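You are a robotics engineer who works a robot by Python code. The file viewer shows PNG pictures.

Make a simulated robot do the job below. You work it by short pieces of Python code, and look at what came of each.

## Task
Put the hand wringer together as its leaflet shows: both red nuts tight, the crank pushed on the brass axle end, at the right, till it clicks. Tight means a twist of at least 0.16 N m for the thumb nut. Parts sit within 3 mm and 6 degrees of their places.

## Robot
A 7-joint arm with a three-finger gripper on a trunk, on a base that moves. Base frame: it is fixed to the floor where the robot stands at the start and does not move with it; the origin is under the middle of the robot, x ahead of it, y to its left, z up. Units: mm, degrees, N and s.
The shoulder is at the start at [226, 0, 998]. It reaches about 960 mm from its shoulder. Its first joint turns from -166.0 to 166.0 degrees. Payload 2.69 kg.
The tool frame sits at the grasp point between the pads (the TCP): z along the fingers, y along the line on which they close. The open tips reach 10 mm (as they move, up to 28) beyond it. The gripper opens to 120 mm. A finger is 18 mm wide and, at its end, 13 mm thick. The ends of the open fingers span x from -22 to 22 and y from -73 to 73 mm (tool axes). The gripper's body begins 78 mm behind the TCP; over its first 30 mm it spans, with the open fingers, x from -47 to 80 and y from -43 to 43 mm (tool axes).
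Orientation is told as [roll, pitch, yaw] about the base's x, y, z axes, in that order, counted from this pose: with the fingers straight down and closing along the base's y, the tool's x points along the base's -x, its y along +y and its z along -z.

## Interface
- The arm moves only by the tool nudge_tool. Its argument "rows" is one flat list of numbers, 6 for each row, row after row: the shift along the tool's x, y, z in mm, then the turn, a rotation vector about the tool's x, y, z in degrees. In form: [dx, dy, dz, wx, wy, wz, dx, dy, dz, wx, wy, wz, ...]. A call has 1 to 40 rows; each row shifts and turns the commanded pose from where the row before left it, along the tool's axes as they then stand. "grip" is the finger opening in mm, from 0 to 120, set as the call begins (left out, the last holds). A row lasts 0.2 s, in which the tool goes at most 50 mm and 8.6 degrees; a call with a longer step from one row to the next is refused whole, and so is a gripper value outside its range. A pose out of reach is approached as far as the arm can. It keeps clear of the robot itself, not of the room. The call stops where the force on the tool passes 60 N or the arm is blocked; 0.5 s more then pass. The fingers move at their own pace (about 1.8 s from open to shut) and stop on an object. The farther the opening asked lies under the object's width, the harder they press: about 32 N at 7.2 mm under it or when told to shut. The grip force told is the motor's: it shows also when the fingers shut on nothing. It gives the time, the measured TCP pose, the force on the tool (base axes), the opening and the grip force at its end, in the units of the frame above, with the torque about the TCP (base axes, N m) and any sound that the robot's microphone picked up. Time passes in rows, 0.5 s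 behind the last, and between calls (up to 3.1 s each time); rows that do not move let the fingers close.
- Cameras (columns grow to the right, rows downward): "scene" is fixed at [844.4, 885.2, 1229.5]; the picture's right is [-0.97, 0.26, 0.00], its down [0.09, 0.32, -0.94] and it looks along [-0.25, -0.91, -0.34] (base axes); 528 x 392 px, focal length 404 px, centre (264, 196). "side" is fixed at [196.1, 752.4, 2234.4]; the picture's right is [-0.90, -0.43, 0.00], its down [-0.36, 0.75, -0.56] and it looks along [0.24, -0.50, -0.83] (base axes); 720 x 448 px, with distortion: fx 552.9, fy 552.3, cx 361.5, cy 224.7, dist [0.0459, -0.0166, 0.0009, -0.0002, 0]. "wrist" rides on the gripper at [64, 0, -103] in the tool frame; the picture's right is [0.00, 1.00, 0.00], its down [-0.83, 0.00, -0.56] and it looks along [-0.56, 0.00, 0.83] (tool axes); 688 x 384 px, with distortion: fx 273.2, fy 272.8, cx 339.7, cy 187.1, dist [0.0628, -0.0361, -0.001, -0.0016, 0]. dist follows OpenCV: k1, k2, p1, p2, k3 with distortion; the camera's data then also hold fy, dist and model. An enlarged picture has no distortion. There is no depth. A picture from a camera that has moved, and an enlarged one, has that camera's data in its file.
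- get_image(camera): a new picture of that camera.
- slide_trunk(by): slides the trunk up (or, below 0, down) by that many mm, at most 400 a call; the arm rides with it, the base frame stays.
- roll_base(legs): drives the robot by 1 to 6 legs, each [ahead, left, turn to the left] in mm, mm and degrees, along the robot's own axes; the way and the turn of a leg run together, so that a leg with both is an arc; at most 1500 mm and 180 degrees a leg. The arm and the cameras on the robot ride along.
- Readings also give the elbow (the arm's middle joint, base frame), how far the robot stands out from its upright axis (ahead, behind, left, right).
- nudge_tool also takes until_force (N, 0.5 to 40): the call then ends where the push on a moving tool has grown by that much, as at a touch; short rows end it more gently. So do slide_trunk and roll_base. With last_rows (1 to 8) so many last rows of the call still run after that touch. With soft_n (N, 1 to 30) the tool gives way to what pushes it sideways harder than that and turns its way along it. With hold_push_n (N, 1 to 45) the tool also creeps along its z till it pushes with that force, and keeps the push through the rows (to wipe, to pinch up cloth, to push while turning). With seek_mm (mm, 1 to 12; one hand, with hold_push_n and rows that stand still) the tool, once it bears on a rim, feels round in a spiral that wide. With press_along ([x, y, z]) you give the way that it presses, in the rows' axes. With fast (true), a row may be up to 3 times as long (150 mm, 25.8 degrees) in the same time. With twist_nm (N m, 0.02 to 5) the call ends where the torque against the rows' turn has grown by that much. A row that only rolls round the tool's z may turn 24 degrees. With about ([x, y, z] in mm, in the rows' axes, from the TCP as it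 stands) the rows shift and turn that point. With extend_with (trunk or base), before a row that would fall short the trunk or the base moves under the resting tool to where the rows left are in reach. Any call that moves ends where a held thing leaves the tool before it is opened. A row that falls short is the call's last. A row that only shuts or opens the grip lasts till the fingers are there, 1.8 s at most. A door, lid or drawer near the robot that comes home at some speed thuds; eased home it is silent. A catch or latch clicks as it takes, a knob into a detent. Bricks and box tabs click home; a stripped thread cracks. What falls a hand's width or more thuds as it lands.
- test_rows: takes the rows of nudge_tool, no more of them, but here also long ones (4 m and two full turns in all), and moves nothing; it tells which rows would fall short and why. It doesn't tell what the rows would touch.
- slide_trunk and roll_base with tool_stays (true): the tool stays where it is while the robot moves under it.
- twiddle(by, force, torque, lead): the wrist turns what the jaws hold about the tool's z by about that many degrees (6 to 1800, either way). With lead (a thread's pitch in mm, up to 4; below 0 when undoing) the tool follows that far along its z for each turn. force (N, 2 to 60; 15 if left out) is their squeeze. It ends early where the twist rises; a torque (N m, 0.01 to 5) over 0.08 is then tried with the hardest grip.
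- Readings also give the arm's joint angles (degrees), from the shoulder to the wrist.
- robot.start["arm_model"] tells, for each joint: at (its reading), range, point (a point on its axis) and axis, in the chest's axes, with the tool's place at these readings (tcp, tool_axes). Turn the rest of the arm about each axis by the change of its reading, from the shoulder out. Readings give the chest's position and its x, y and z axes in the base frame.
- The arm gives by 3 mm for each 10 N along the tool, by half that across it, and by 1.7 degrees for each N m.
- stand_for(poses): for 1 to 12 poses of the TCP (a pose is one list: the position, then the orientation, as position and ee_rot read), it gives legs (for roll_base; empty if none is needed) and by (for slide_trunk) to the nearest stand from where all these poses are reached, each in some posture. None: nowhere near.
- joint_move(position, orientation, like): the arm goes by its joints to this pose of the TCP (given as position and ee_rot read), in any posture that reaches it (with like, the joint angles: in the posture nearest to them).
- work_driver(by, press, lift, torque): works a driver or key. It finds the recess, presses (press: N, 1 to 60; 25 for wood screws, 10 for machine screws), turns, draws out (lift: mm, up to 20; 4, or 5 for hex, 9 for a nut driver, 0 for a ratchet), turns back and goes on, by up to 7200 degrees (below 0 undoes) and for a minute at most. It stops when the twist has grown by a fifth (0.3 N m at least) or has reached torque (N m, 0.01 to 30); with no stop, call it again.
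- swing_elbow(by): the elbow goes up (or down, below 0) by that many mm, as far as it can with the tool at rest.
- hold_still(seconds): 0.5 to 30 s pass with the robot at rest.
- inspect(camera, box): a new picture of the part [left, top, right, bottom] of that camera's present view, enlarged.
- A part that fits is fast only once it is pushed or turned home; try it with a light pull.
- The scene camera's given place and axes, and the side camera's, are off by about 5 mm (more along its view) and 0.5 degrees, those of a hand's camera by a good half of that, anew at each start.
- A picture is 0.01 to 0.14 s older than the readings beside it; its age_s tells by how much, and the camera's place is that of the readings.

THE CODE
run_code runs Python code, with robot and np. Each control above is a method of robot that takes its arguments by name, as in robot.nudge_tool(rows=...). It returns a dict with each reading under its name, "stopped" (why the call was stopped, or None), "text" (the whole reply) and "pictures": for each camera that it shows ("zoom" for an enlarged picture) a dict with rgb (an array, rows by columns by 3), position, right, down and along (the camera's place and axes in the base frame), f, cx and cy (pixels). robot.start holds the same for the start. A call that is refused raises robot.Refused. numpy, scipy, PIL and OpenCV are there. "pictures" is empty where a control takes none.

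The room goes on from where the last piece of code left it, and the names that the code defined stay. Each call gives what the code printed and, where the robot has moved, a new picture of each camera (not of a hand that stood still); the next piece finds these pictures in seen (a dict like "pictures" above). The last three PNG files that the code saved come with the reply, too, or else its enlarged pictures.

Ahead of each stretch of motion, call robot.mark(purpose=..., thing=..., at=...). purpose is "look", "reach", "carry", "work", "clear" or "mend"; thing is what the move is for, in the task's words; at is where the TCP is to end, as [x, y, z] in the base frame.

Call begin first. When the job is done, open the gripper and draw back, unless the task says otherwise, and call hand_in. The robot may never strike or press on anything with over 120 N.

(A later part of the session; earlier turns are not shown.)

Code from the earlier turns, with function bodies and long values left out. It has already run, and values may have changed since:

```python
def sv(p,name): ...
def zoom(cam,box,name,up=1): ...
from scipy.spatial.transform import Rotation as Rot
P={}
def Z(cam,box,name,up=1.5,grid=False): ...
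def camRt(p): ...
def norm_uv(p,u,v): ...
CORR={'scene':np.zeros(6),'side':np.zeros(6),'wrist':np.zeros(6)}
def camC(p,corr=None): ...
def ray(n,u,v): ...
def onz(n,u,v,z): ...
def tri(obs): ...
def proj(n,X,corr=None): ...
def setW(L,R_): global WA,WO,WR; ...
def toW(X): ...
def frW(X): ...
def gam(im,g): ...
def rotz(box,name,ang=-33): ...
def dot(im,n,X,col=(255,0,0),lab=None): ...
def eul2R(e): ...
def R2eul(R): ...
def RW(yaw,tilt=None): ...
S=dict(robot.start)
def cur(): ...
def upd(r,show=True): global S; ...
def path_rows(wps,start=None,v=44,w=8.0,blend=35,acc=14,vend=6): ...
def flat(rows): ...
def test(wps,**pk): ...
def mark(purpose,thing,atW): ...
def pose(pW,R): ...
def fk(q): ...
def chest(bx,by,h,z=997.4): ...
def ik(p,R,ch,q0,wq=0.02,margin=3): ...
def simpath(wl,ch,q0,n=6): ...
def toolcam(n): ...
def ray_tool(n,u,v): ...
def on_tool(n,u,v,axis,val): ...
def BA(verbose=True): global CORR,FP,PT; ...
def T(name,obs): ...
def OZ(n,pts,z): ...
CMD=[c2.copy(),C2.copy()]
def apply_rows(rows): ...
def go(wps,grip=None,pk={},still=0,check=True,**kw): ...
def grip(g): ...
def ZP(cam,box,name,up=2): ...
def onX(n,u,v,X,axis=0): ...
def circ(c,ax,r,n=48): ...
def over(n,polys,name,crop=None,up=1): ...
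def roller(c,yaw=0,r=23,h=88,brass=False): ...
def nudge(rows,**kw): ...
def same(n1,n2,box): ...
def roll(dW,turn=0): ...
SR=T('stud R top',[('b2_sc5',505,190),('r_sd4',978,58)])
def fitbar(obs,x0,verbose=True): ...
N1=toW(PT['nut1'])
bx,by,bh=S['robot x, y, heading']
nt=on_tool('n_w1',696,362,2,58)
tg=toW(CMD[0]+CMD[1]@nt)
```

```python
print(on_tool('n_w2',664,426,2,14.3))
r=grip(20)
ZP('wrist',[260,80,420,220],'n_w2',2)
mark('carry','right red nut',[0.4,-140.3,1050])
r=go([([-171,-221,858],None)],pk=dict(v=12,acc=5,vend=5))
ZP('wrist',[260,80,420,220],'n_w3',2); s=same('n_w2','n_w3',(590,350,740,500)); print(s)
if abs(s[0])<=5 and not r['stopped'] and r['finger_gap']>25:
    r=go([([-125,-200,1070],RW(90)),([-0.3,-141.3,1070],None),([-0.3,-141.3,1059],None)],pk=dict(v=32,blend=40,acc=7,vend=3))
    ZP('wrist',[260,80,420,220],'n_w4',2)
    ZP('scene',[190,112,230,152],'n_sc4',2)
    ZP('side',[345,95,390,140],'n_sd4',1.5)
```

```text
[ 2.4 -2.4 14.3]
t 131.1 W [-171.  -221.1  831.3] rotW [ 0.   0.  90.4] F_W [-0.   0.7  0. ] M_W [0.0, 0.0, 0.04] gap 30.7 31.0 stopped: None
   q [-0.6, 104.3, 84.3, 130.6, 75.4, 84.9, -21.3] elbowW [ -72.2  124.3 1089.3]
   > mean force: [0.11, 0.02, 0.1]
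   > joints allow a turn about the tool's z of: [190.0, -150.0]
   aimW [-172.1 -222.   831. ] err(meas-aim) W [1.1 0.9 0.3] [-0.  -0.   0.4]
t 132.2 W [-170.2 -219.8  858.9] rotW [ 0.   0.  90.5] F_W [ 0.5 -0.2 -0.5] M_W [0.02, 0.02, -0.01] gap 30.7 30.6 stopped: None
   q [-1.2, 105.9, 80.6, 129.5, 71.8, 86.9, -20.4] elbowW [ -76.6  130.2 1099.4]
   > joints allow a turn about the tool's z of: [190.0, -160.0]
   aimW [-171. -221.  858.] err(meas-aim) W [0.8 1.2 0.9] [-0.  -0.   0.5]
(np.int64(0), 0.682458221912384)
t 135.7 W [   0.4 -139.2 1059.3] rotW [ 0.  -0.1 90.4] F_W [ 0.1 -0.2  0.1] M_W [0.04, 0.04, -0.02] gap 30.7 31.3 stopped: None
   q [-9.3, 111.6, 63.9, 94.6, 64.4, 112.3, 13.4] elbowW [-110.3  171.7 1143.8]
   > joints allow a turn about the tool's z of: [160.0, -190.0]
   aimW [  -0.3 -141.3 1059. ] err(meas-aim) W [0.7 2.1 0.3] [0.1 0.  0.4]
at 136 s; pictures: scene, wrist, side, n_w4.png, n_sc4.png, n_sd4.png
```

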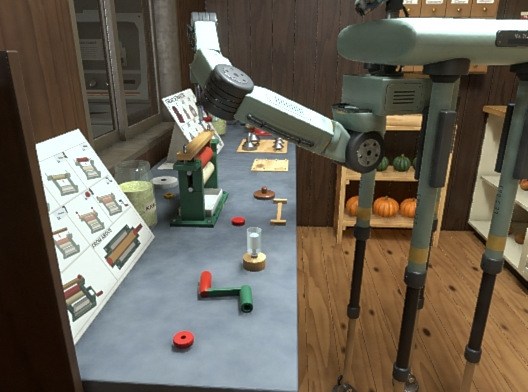

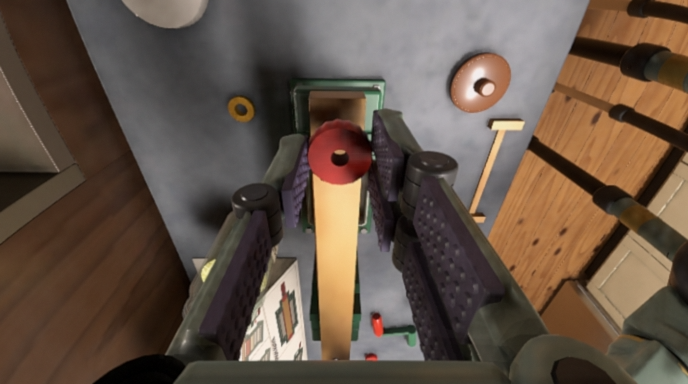

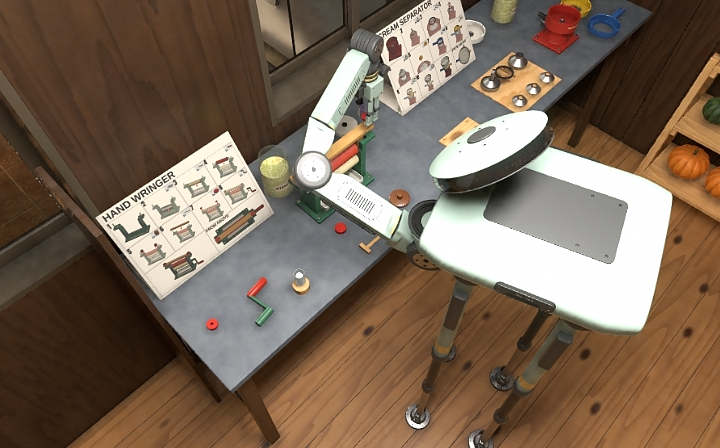

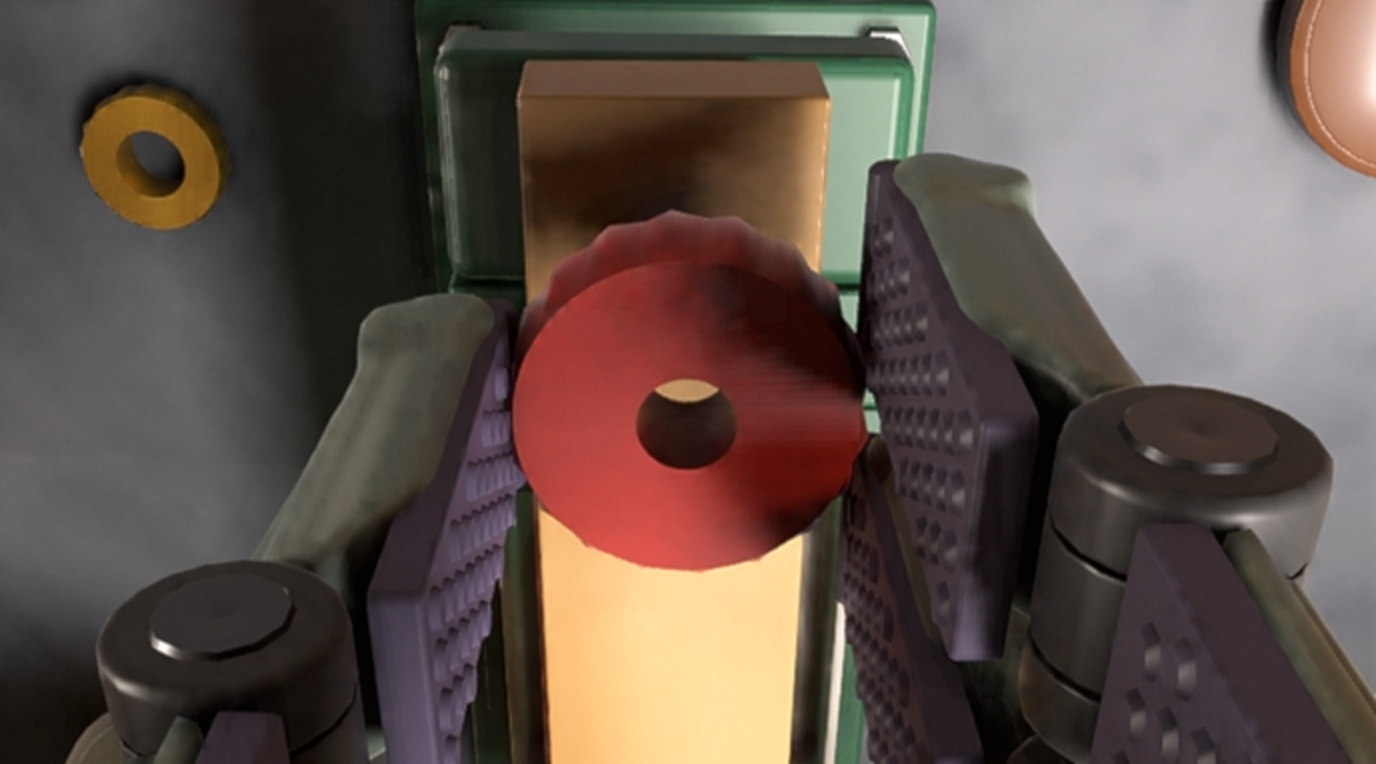

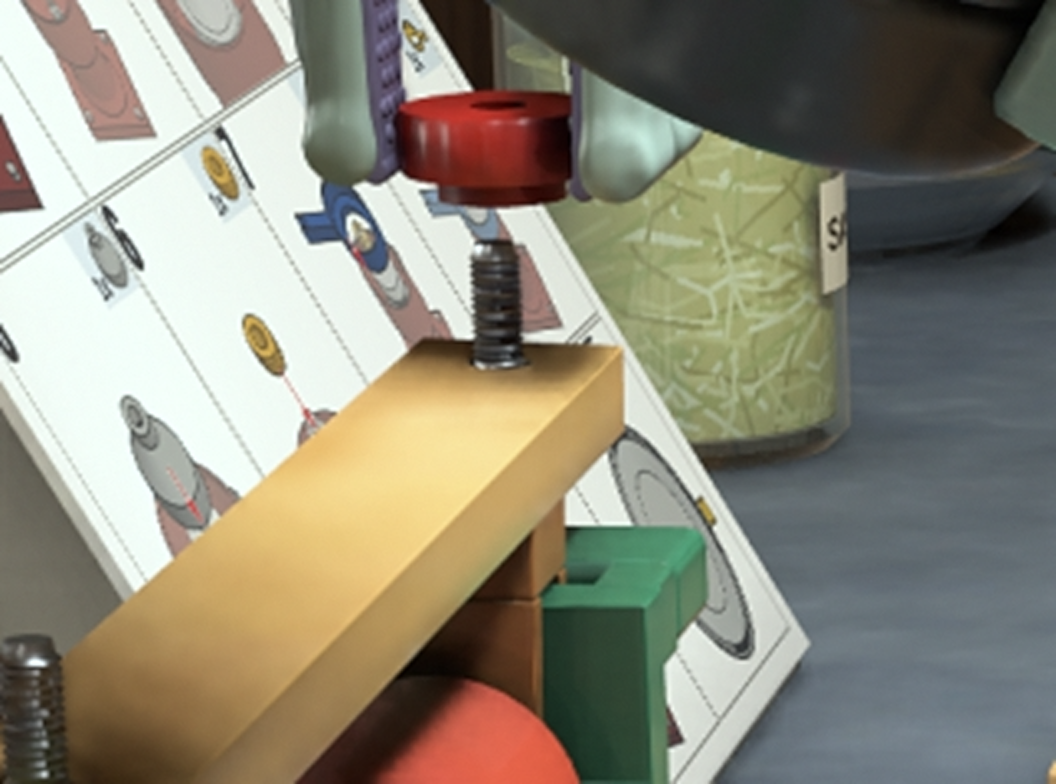

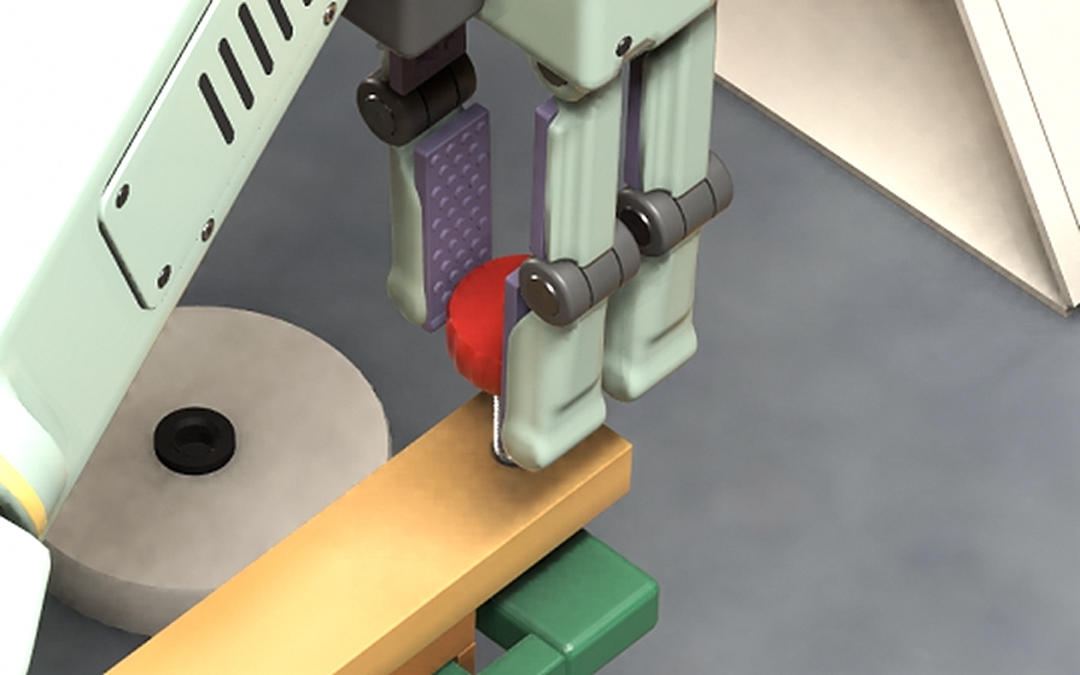

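```python
nt=on_tool('n_w4',687,424,2,14.3); print('nut in tool',nt)
T('hole',[('n_w4',687,424),('n_sc4',498,104)])
print('stud top scene',onX('n_sc4',494,244,-140.3,1))
print('bar end by wrist'); OZ('n_w4',[(518,97),(830,98)],1005)
T('bar end front top',[('n_sd4',631,445),('n_sc4',622,347)]); T('with wrist',[('n_sd4',631,445),('n_sc4',622,347),('n_w4',830,98)])
def nutm(c): c=np.array(c,float); return [circ(c,[0,0,1],15.1),circ(c,[0,0,1],4.3),circ(c-[0,0,11],[0,0,1],15.6),circ(c-[0,0,14.2],[0,0,1],10)]
c=[-0.5,-142,1045.5]
pl=nutm(c)+[circ(SR,[0,0,1],3.2)]
over('n_sc4',pl,'a.png',crop=[360,60,640,300],up=4); over('n_sd4',pl,'b.png',crop=[400,220,680,480],up=3.5)
```

```text
nut in tool [ 3.   0.3 14.3]
hole W [  -0.4 -142.3 1045. ] [0.5, 0.5]
stud top scene [   0.2 -140.3 1023.9]
bar end by wrist
[[17.2, -157.8], [-14.3, -158.2]]
bar end front top W [ -15.3 -158.3 1005. ] [0.2, 0.2]
with wrist W [ -14.9 -158.4 1004.9] [0.1, 0.6, 0.6]
at 136 s; pictures: a.png, b.png
```

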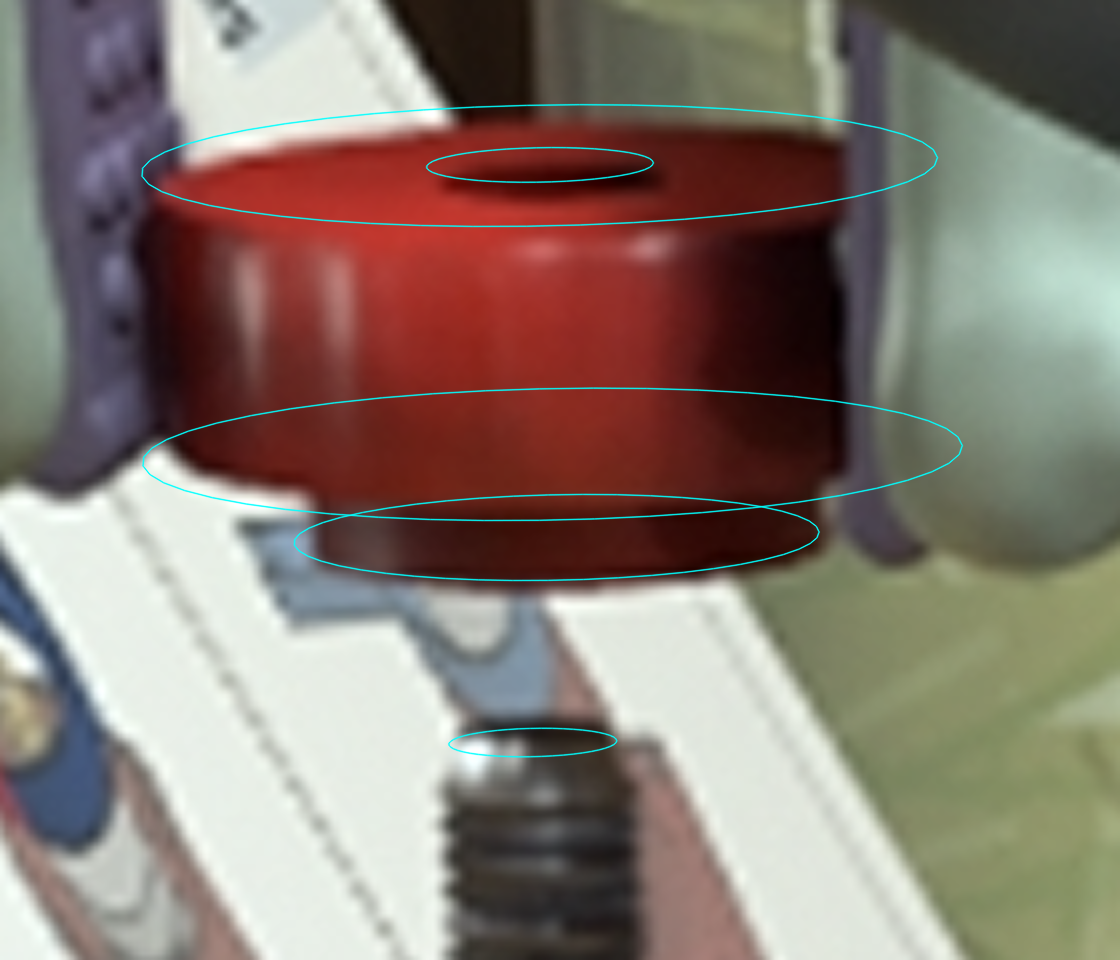

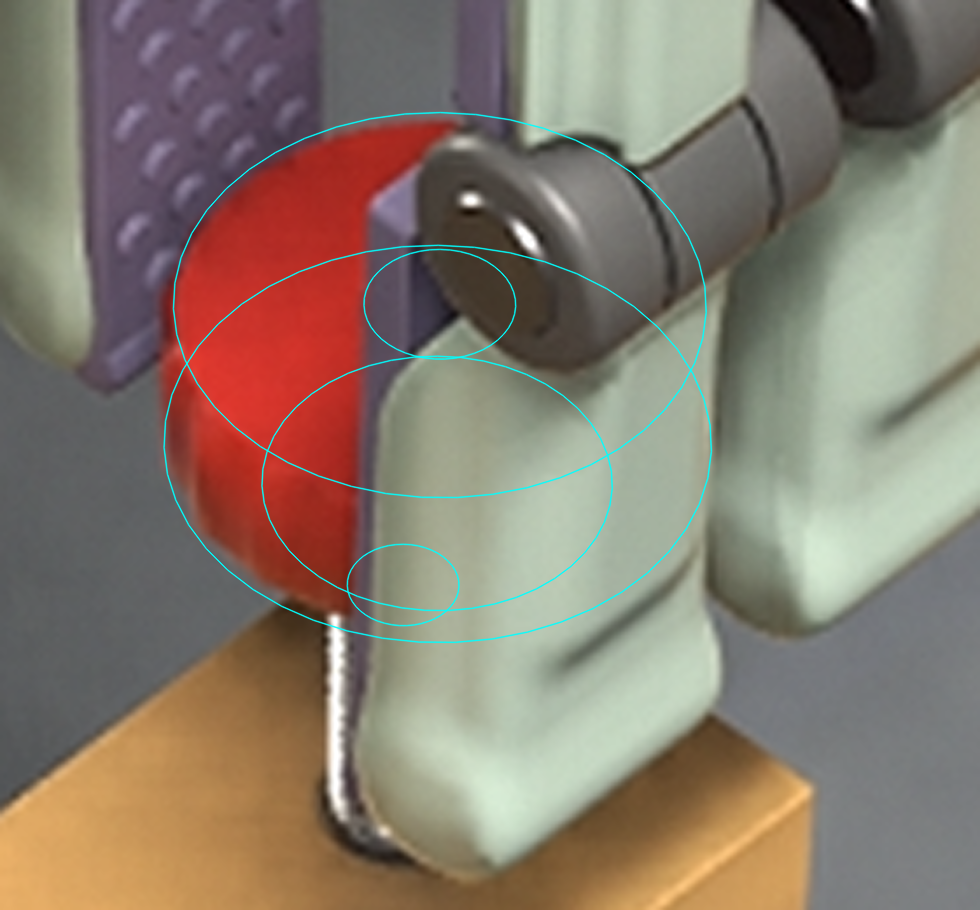

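```python
r=go([([0.9,-139.8,1056],RW(90)),([0.9,-139.8,1038],None)],pk=dict(v=1.8,acc=1.2,vend=1.5,blend=1),until_force=4)
ZP('wrist',[260,80,420,220],'n_w5',2)
ZP('scene',[190,112,230,152],'n_sc5',2)
```

```text
t 137.7 W [   2.1 -138.  1052.4] rotW [ 0.1  0.  90.4] F_W [-1.1  1.2  0.2] M_W [0.03, -0.01, -0.01] gap 30.7 30.6 stopped: stopped in row 7: the force on the tool changed by as much as was asked; the commanded pose now lies on the row's line, as far along as the tool got
   q [-9.5, 111.0, 64.5, 95.0, 65.0, 111.7, 13.6] elbowW [-108.3  171.9 1141.5]
   > joints allow a turn about the tool's z of: [160.0, -190.0]
   > stopped in row 7: the force on the tool changed by as much as was asked; the commanded pose now lies on the row's line, as far along as the tool got
   aimW [   0.9 -139.8 1052.4] err(meas-aim) W [1.2 1.8 0. ] [-0.   0.1  0.4]
at 138 s; pictures: scene, wrist, side, n_w5.png, n_sc5.png
```

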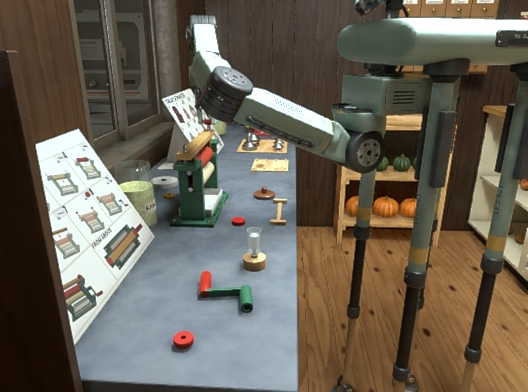

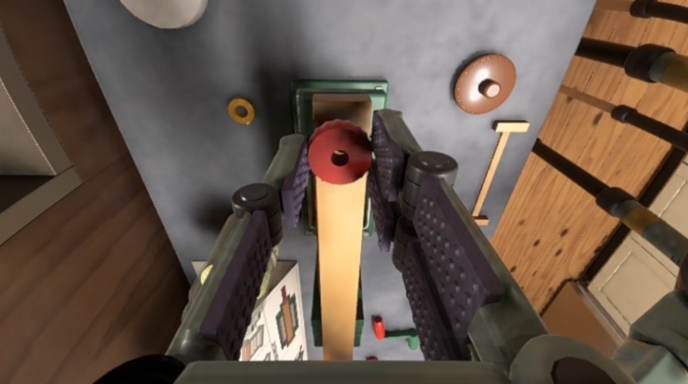

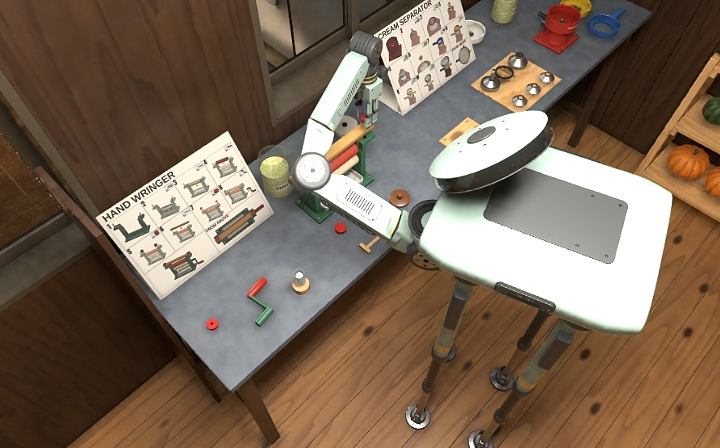

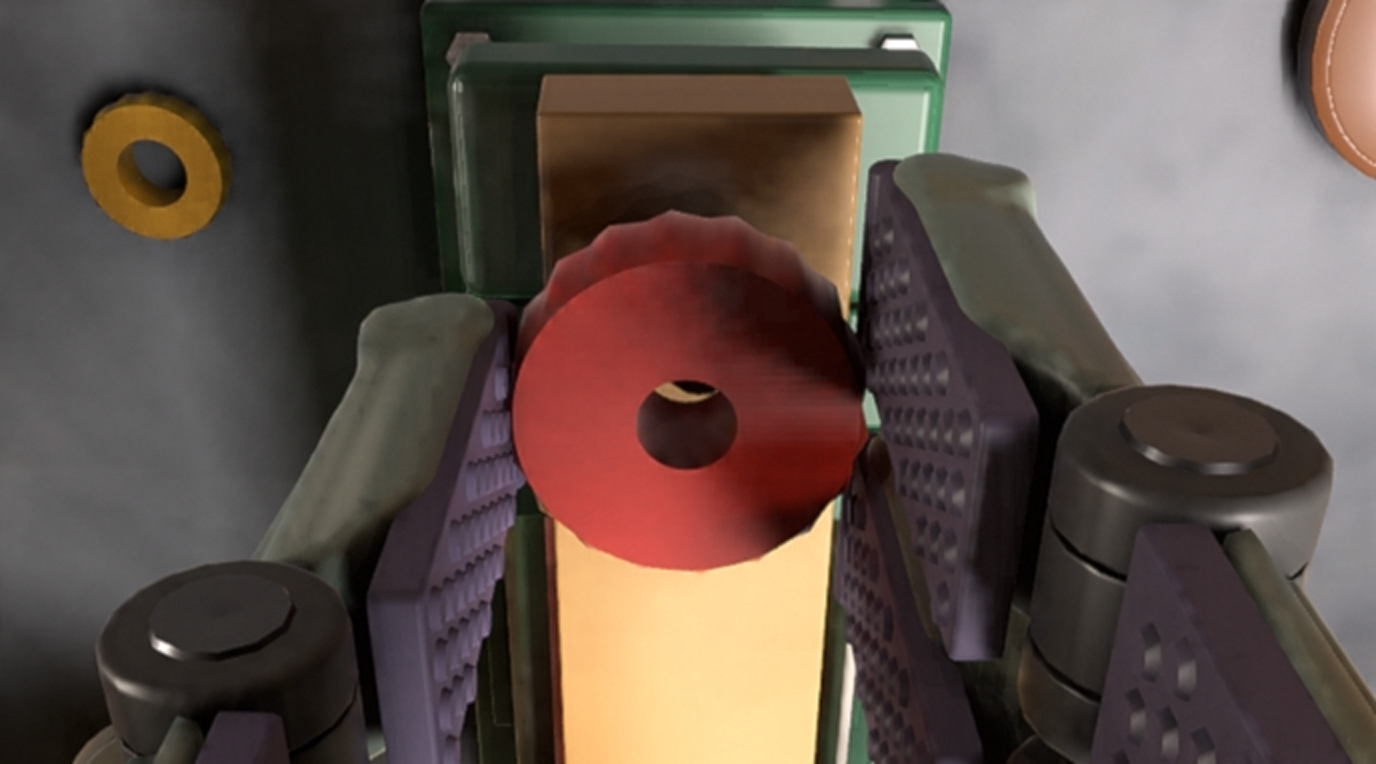

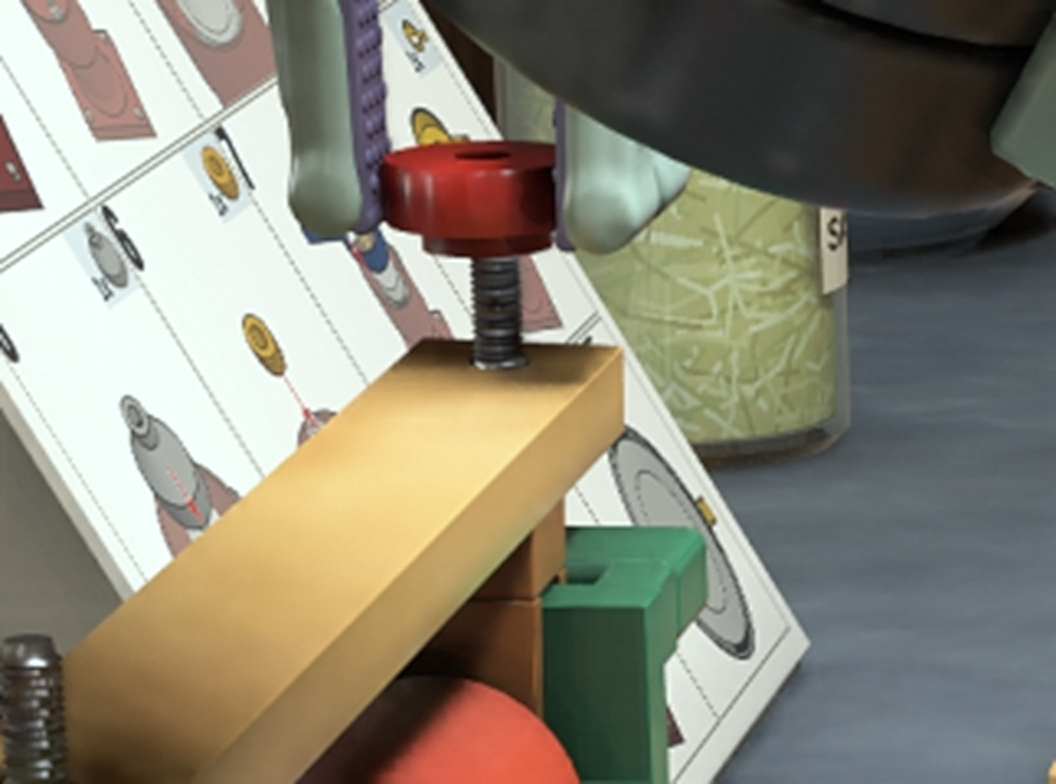

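```python
h=onX('n_sc5',483,155,-140.3,1); print('hole scene',h,'boss',onX('n_sc5',487,246,-140.3,1))
dz=h[2]-1005
a=on_tool('n_w5',538,113,2,14.3+dz); b=on_tool('n_w5',861,114,2,14.3+dz); nt=on_tool('n_w5',687,424,2,14.3)
print('bar end in tool',a,b,'nut',nt)
Rw=WR.T@cur()[1]; v=Rw@((a+b)/2-nt); print('nut W from bar end',np.array([0.65,-158.3,1005])-v)
ZP('side',[345,95,390,140],'n_sd5',1.5)
pl=nutm([0.3,-140.3,h[2]])
over('n_sc5',pl,'a.png',crop=[360,110,640,350],up=4); over('n_sd5',pl,'b.png',crop=[400,220,680,480],up=3.5)
```

```text
hole scene [   1.3 -140.3 1037.5] boss [   1.3 -140.3 1023.6]
bar end in tool [ 19.1 -15.4  46.8] [19.3 15.7 46.8] nut [ 2.7 -0.9 14.3]
nut W from bar end [   1.7 -141.8 1037.5]
at 138 s; pictures: n_sd5.png, a.png, b.png
```

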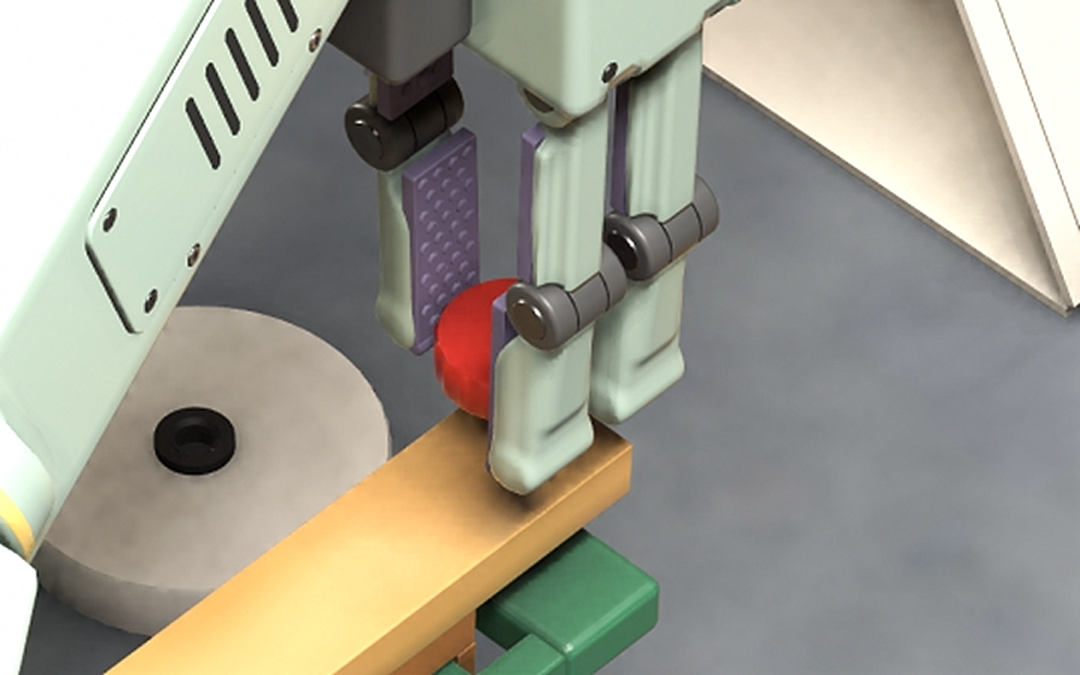

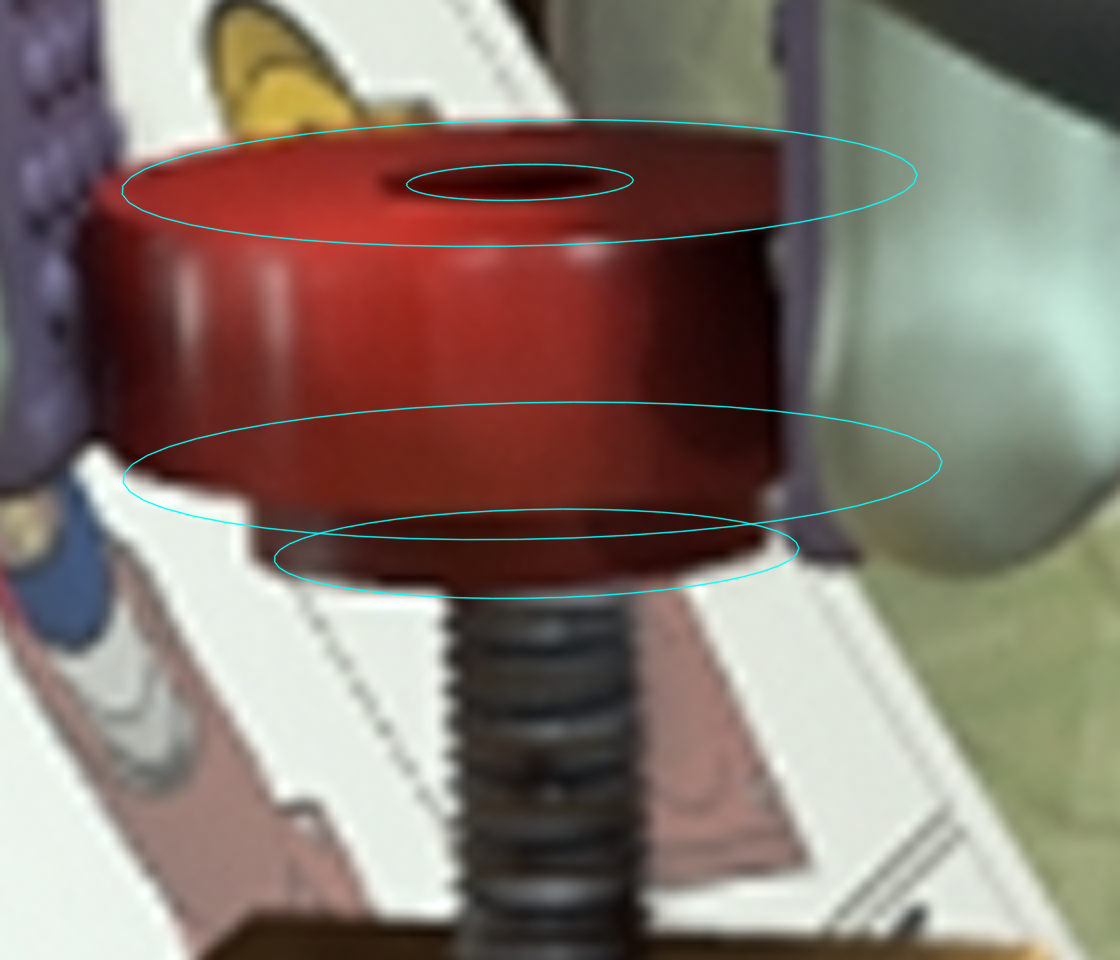

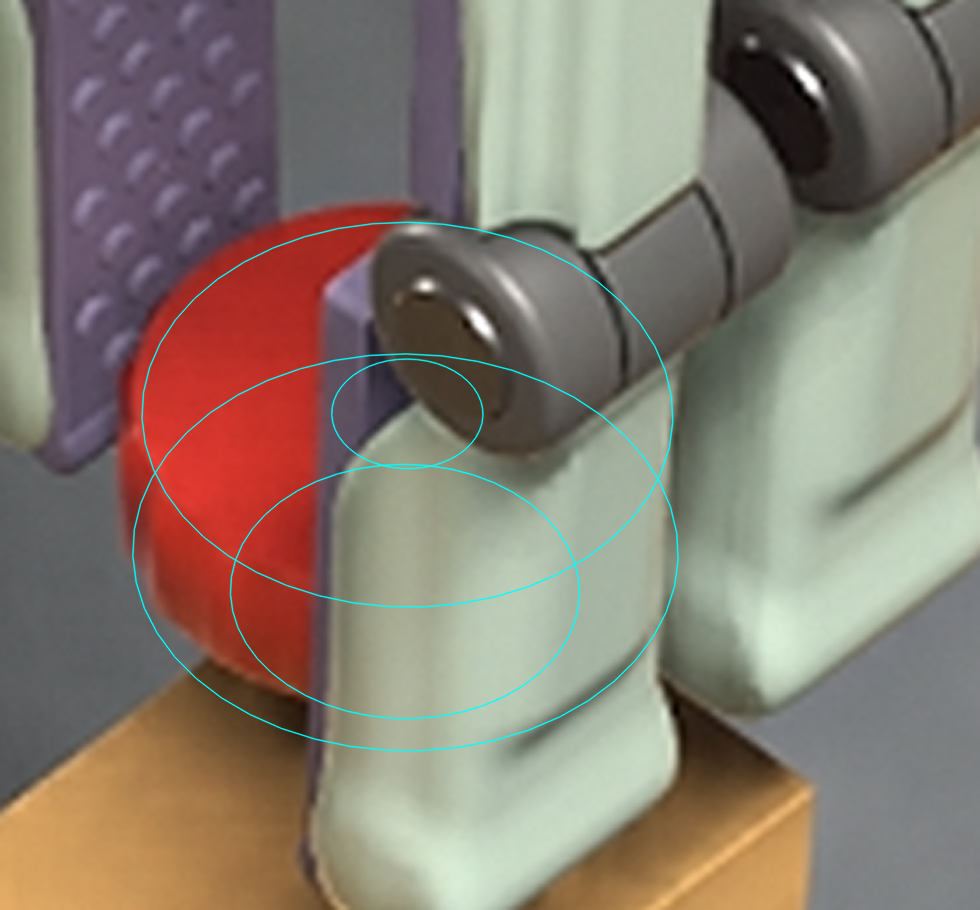

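```python
TC=[]
for n,p in P.items():
    if p['cam']=='wrist' and 'pose' in p:
        Rr,tt=toolcam(n); TC.append((Rr,tt))
tt=np.array([t for _,t in TC]); RTC=Rot.from_matrix([r_ for r_,_ in TC]).mean().as_matrix(); TTC=tt.mean(0)
print('cam in tool',TTC,'sd',tt.std(0),len(tt))
def ray_tool(n,u,v):
    c=CORR['wrist']; d=(Rot.from_rotvec(np.radians(c[3:])).as_matrix()@RTC).T@np.r_[norm_uv(P[n],u,v),1]; return TTC+RTC.T@c[:3],d/np.linalg.norm(d)
NT=on_tool('n_w5',687,424,2,14.3); print('nut in tool',NT)
print('pads',[on_tool('n_w5',u,v,2,25) for u,v in [(872,163),(510,303)]],[on_tool('n_w2',u,v,2,25) for u,v in []])
r=go([([-0.2,-139.0,1052.2],None),([-0.2,-139.0,1040],None)],pk=dict(v=1.4,acc=1.2,vend=1.4,blend=0.3),until_force=5)
ZP('wrist',[260,80,420,220],'n_w5',2)
ZP('scene',[190,112,230,152],'n_sc5',2)
```

```text
cam in tool [  65.2    0.  -103.7] sd [0.8 0.8 1. ] 32
nut in tool [ 2.4 -0.3 14.3]
pads [array([21.5, 15.1, 25. ]), array([  8.6, -16. ,  25. ])] []
t 139.9 W [   1.3 -137.7 1040.1] rotW [ 0.   0.  90.4] F_W [ 0.2 -0.2  2.1] M_W [-0.02, -0.05, 0.0] gap 30.7 31.2 stopped: None
   q [-10.1, 110.0, 65.0, 96.8, 65.6, 110.7, 13.1] elbowW [-105.4  175.8 1133.4]
   > joints allow a turn about the tool's z of: [160.0, -190.0]
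   aimW [  -0.2 -139.  1040. ] err(meas-aim) W [1.5 1.3 0.1] [-0.  -0.   0.4]
at 140 s; pictures: scene, wrist, side, n_w5.png, n_sc5.png
```

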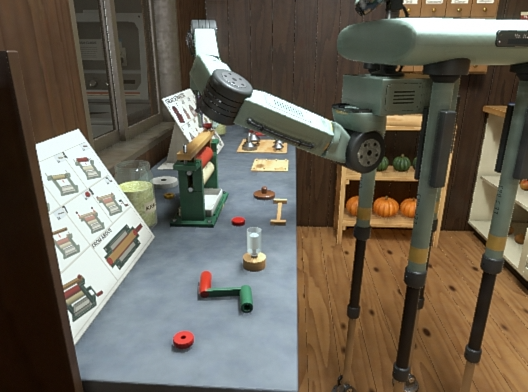

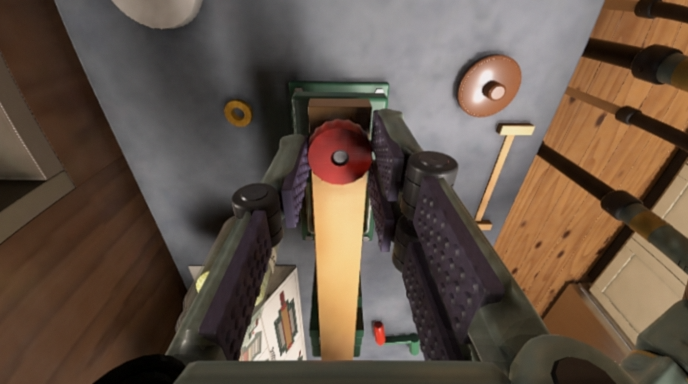

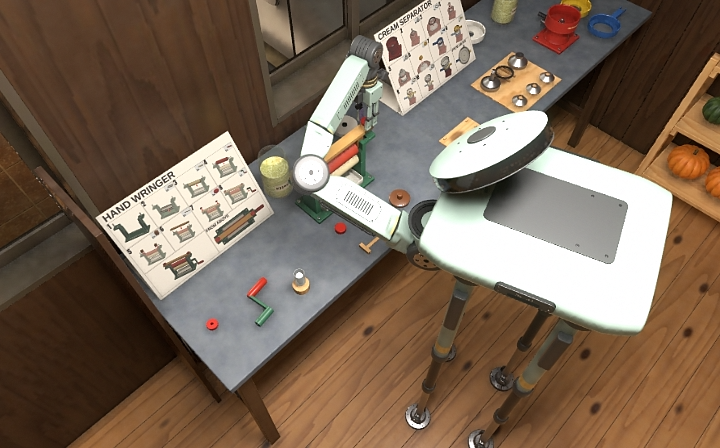

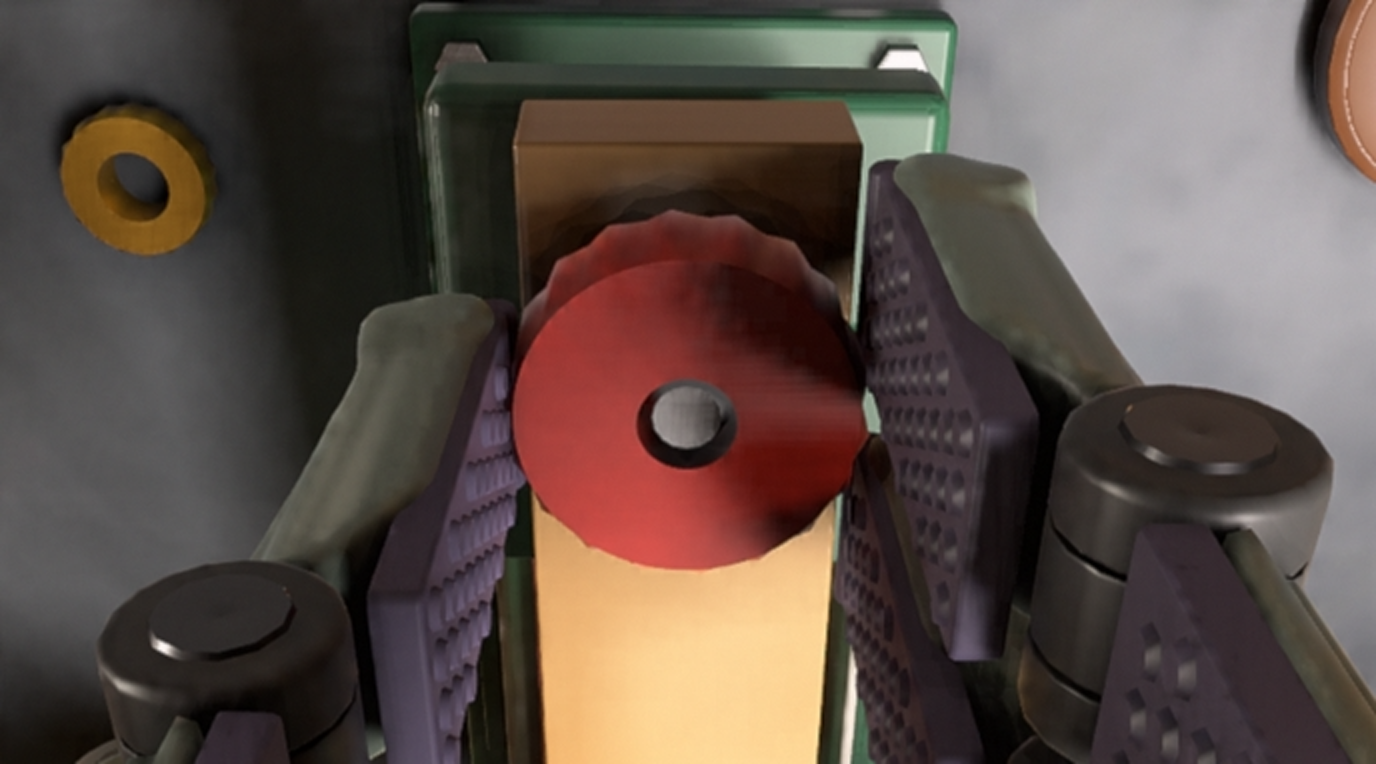

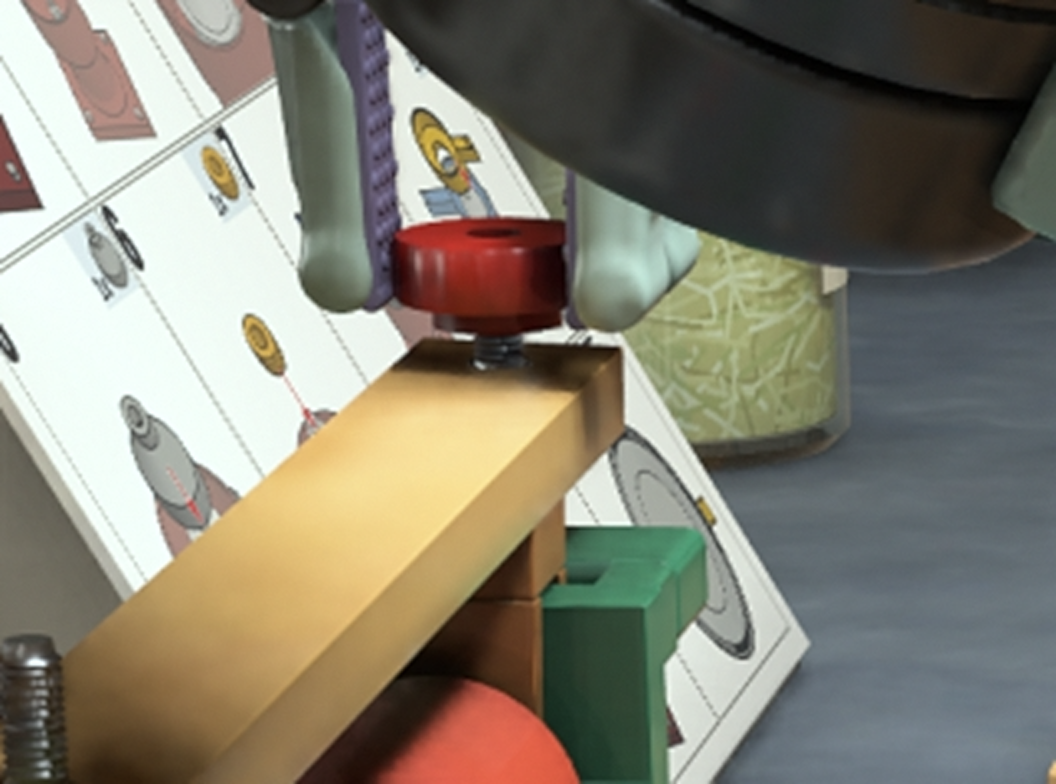

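```python
mark('work','right red nut',[0.3,-140.3,1033])
r=grip(39)
r=nudge([2.4,-0.3,0.3,0,0,0]+[0]*6)
ZP('wrist',[260,80,420,220],'n_w6',2)
ZP('scene',[190,112,230,152],'n_sc6',2)
```

```text
t 140.5 W [   1.9 -136.4 1039. ] rotW [ 0.   0.  90.4] F_W [-0.   0.3 -0.2] M_W [-0.01, -0.03, -0.02] gap 39.3 0.0 stopped: None
   q [-10.1, 109.9, 65.1, 96.7, 65.7, 110.7, 13.3] elbowW [-105.6  179.  1131.8]
   > mean force: [-0.57, 0.22, 0.77]
   > joints allow a turn about the tool's z of: [160.0, -190.0]
   aimW [  -0.2 -139.  1040. ] err(meas-aim) W [ 2.1  2.6 -1. ] [-0.  -0.   0.4]
t 141.1 W [   2.4 -140.4 1039.4] rotW [ 0.   0.  90.4] F_W [ 0.5  0.3 -0.7] M_W [0.04, 0.01, -0.03] gap 39.3 0.2 stopped: None
   q [-9.7, 110.0, 65.3, 96.5, 65.7, 110.6, 13.2] elbowW [-107.4  174.4 1134.4]
   > joints allow a turn about the tool's z of: [160.0, -190.0]
   aimW [   0.1 -141.4 1039.7] err(meas-aim) W [ 2.3  1.  -0.3] [-0.  -0.   0.4]
at 141 s; pictures: scene, wrist, side, n_w6.png, n_sc6.png
```

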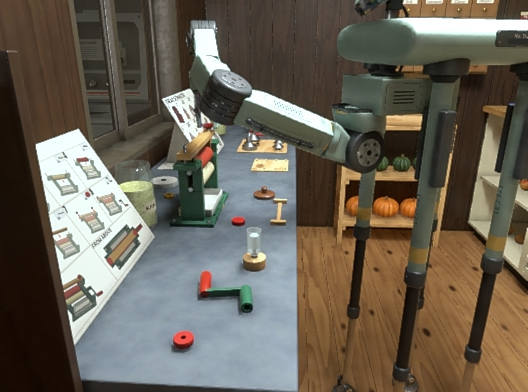

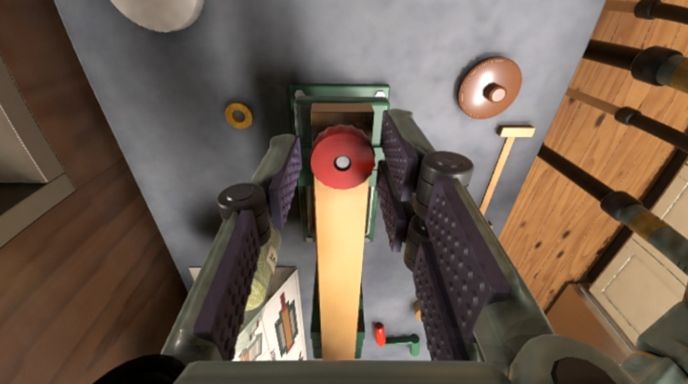

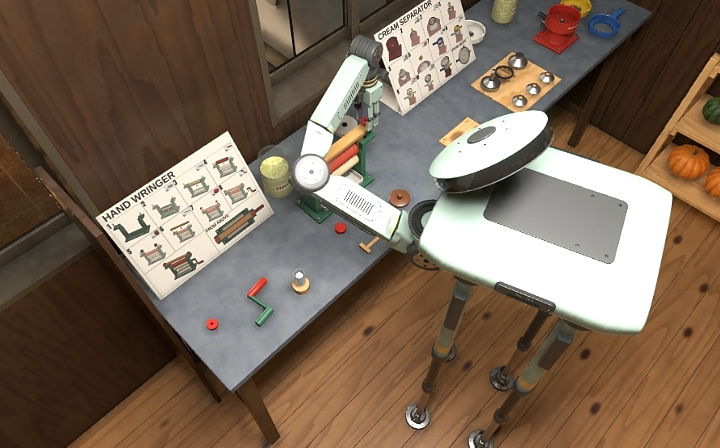

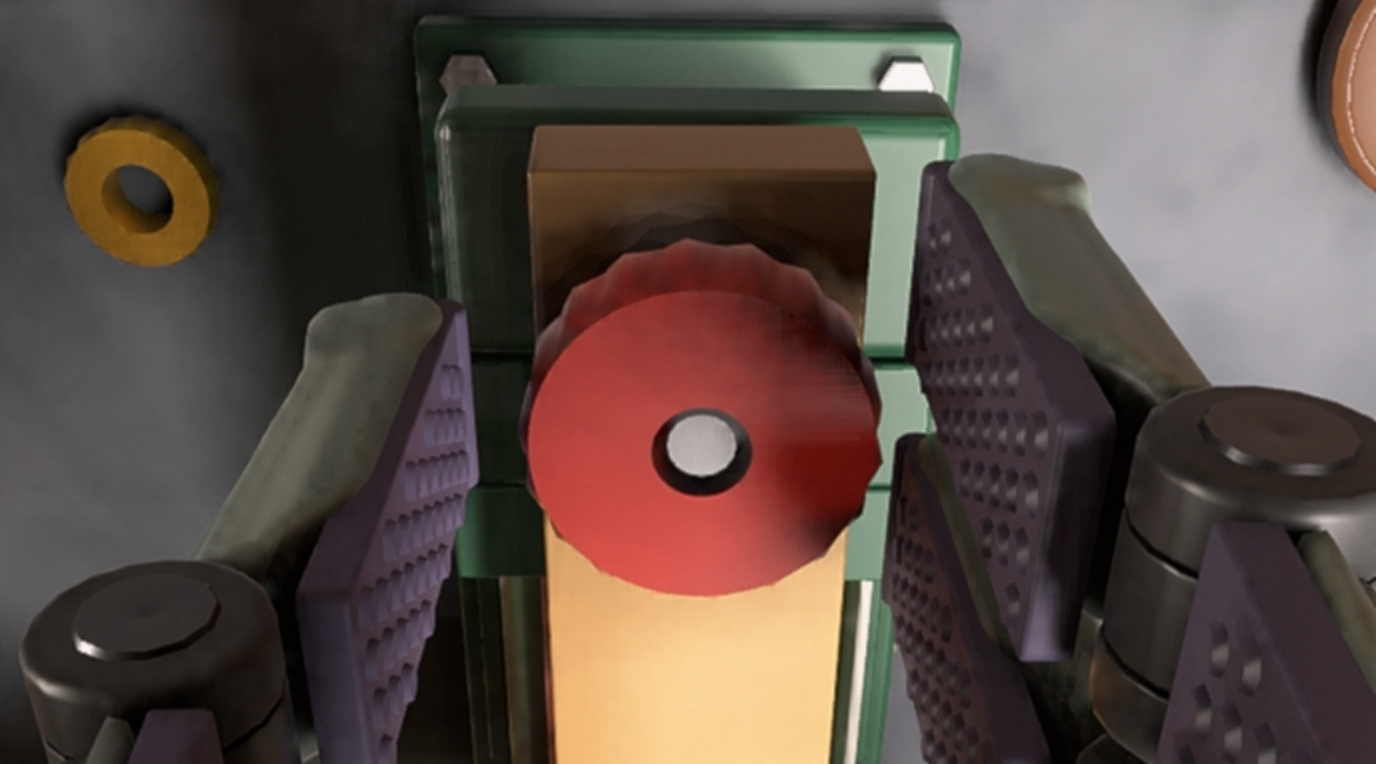

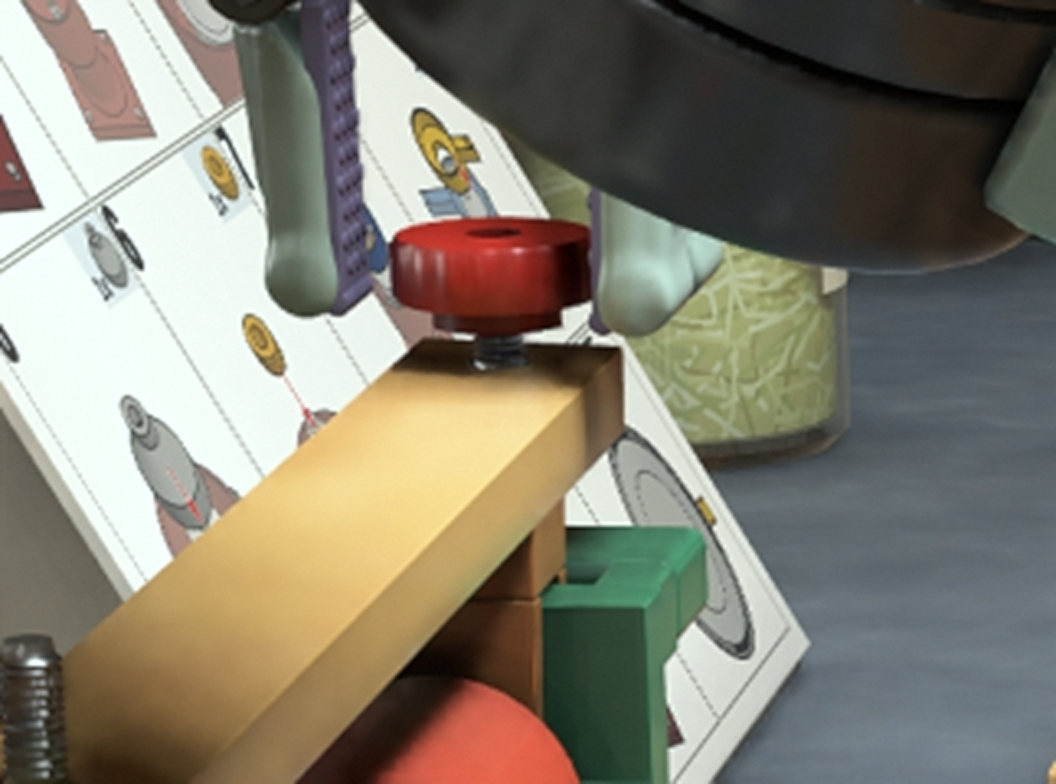

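```python
nt=on_tool('n_w6',702,451,2,14.7); print(nt, 'nut top',onX('n_sc6',492,233,-140.3,1))
r=nudge([nt[0],nt[1],0,0,0,0])
r=upd(robot.twiddle(by=360,force=15,lead=1.25)); CMD[0],CMD[1]=cur()
ZP('wrist',[260,80,420,220],'n_w7',2)
ZP('scene',[190,112,230,152],'n_sc7',2)
```

```text
[-0.5  1.1 14.7] nut top [   0.5 -140.3 1025.6]
t 141.4 W [   0.9 -140.2 1038.3] rotW [ 0.   0.  90.4] F_W [ 0.  -0.4 -0.8] M_W [-0.05, 0.0, 0.01] gap 39.3 0.0 stopped: None
   q [-9.8, 110.0, 65.2, 96.7, 65.6, 110.6, 13.0] elbowW [-107.4  174.4 1134.4]
   > joints allow a turn about the tool's z of: [160.0, -190.0]
   aimW [  -1.  -140.9 1039.7] err(meas-aim) W [ 1.9  0.7 -1.4] [-0.  -0.   0.4]
t 168.1 W [   1.7 -138.9 1037.5] rotW [ 0.5  0.  90.1] F_W [ 0.5  0.1 -0.3] M_W [-0.03, 0.02, -0.01] gap 46.9 0.0 stopped: None
   q [-13.0, 117.0, 71.0, 96.8, 59.7, 103.6, 16.9] elbowW [-128.4  181.9 1171.7]
   > mean force: [0.95, -0.51, -0.26]
   > fingers rolled: 360.0
   > strokes: 4
at 168 s; pictures: scene, wrist, side, n_w7.png, n_sc7.png
```

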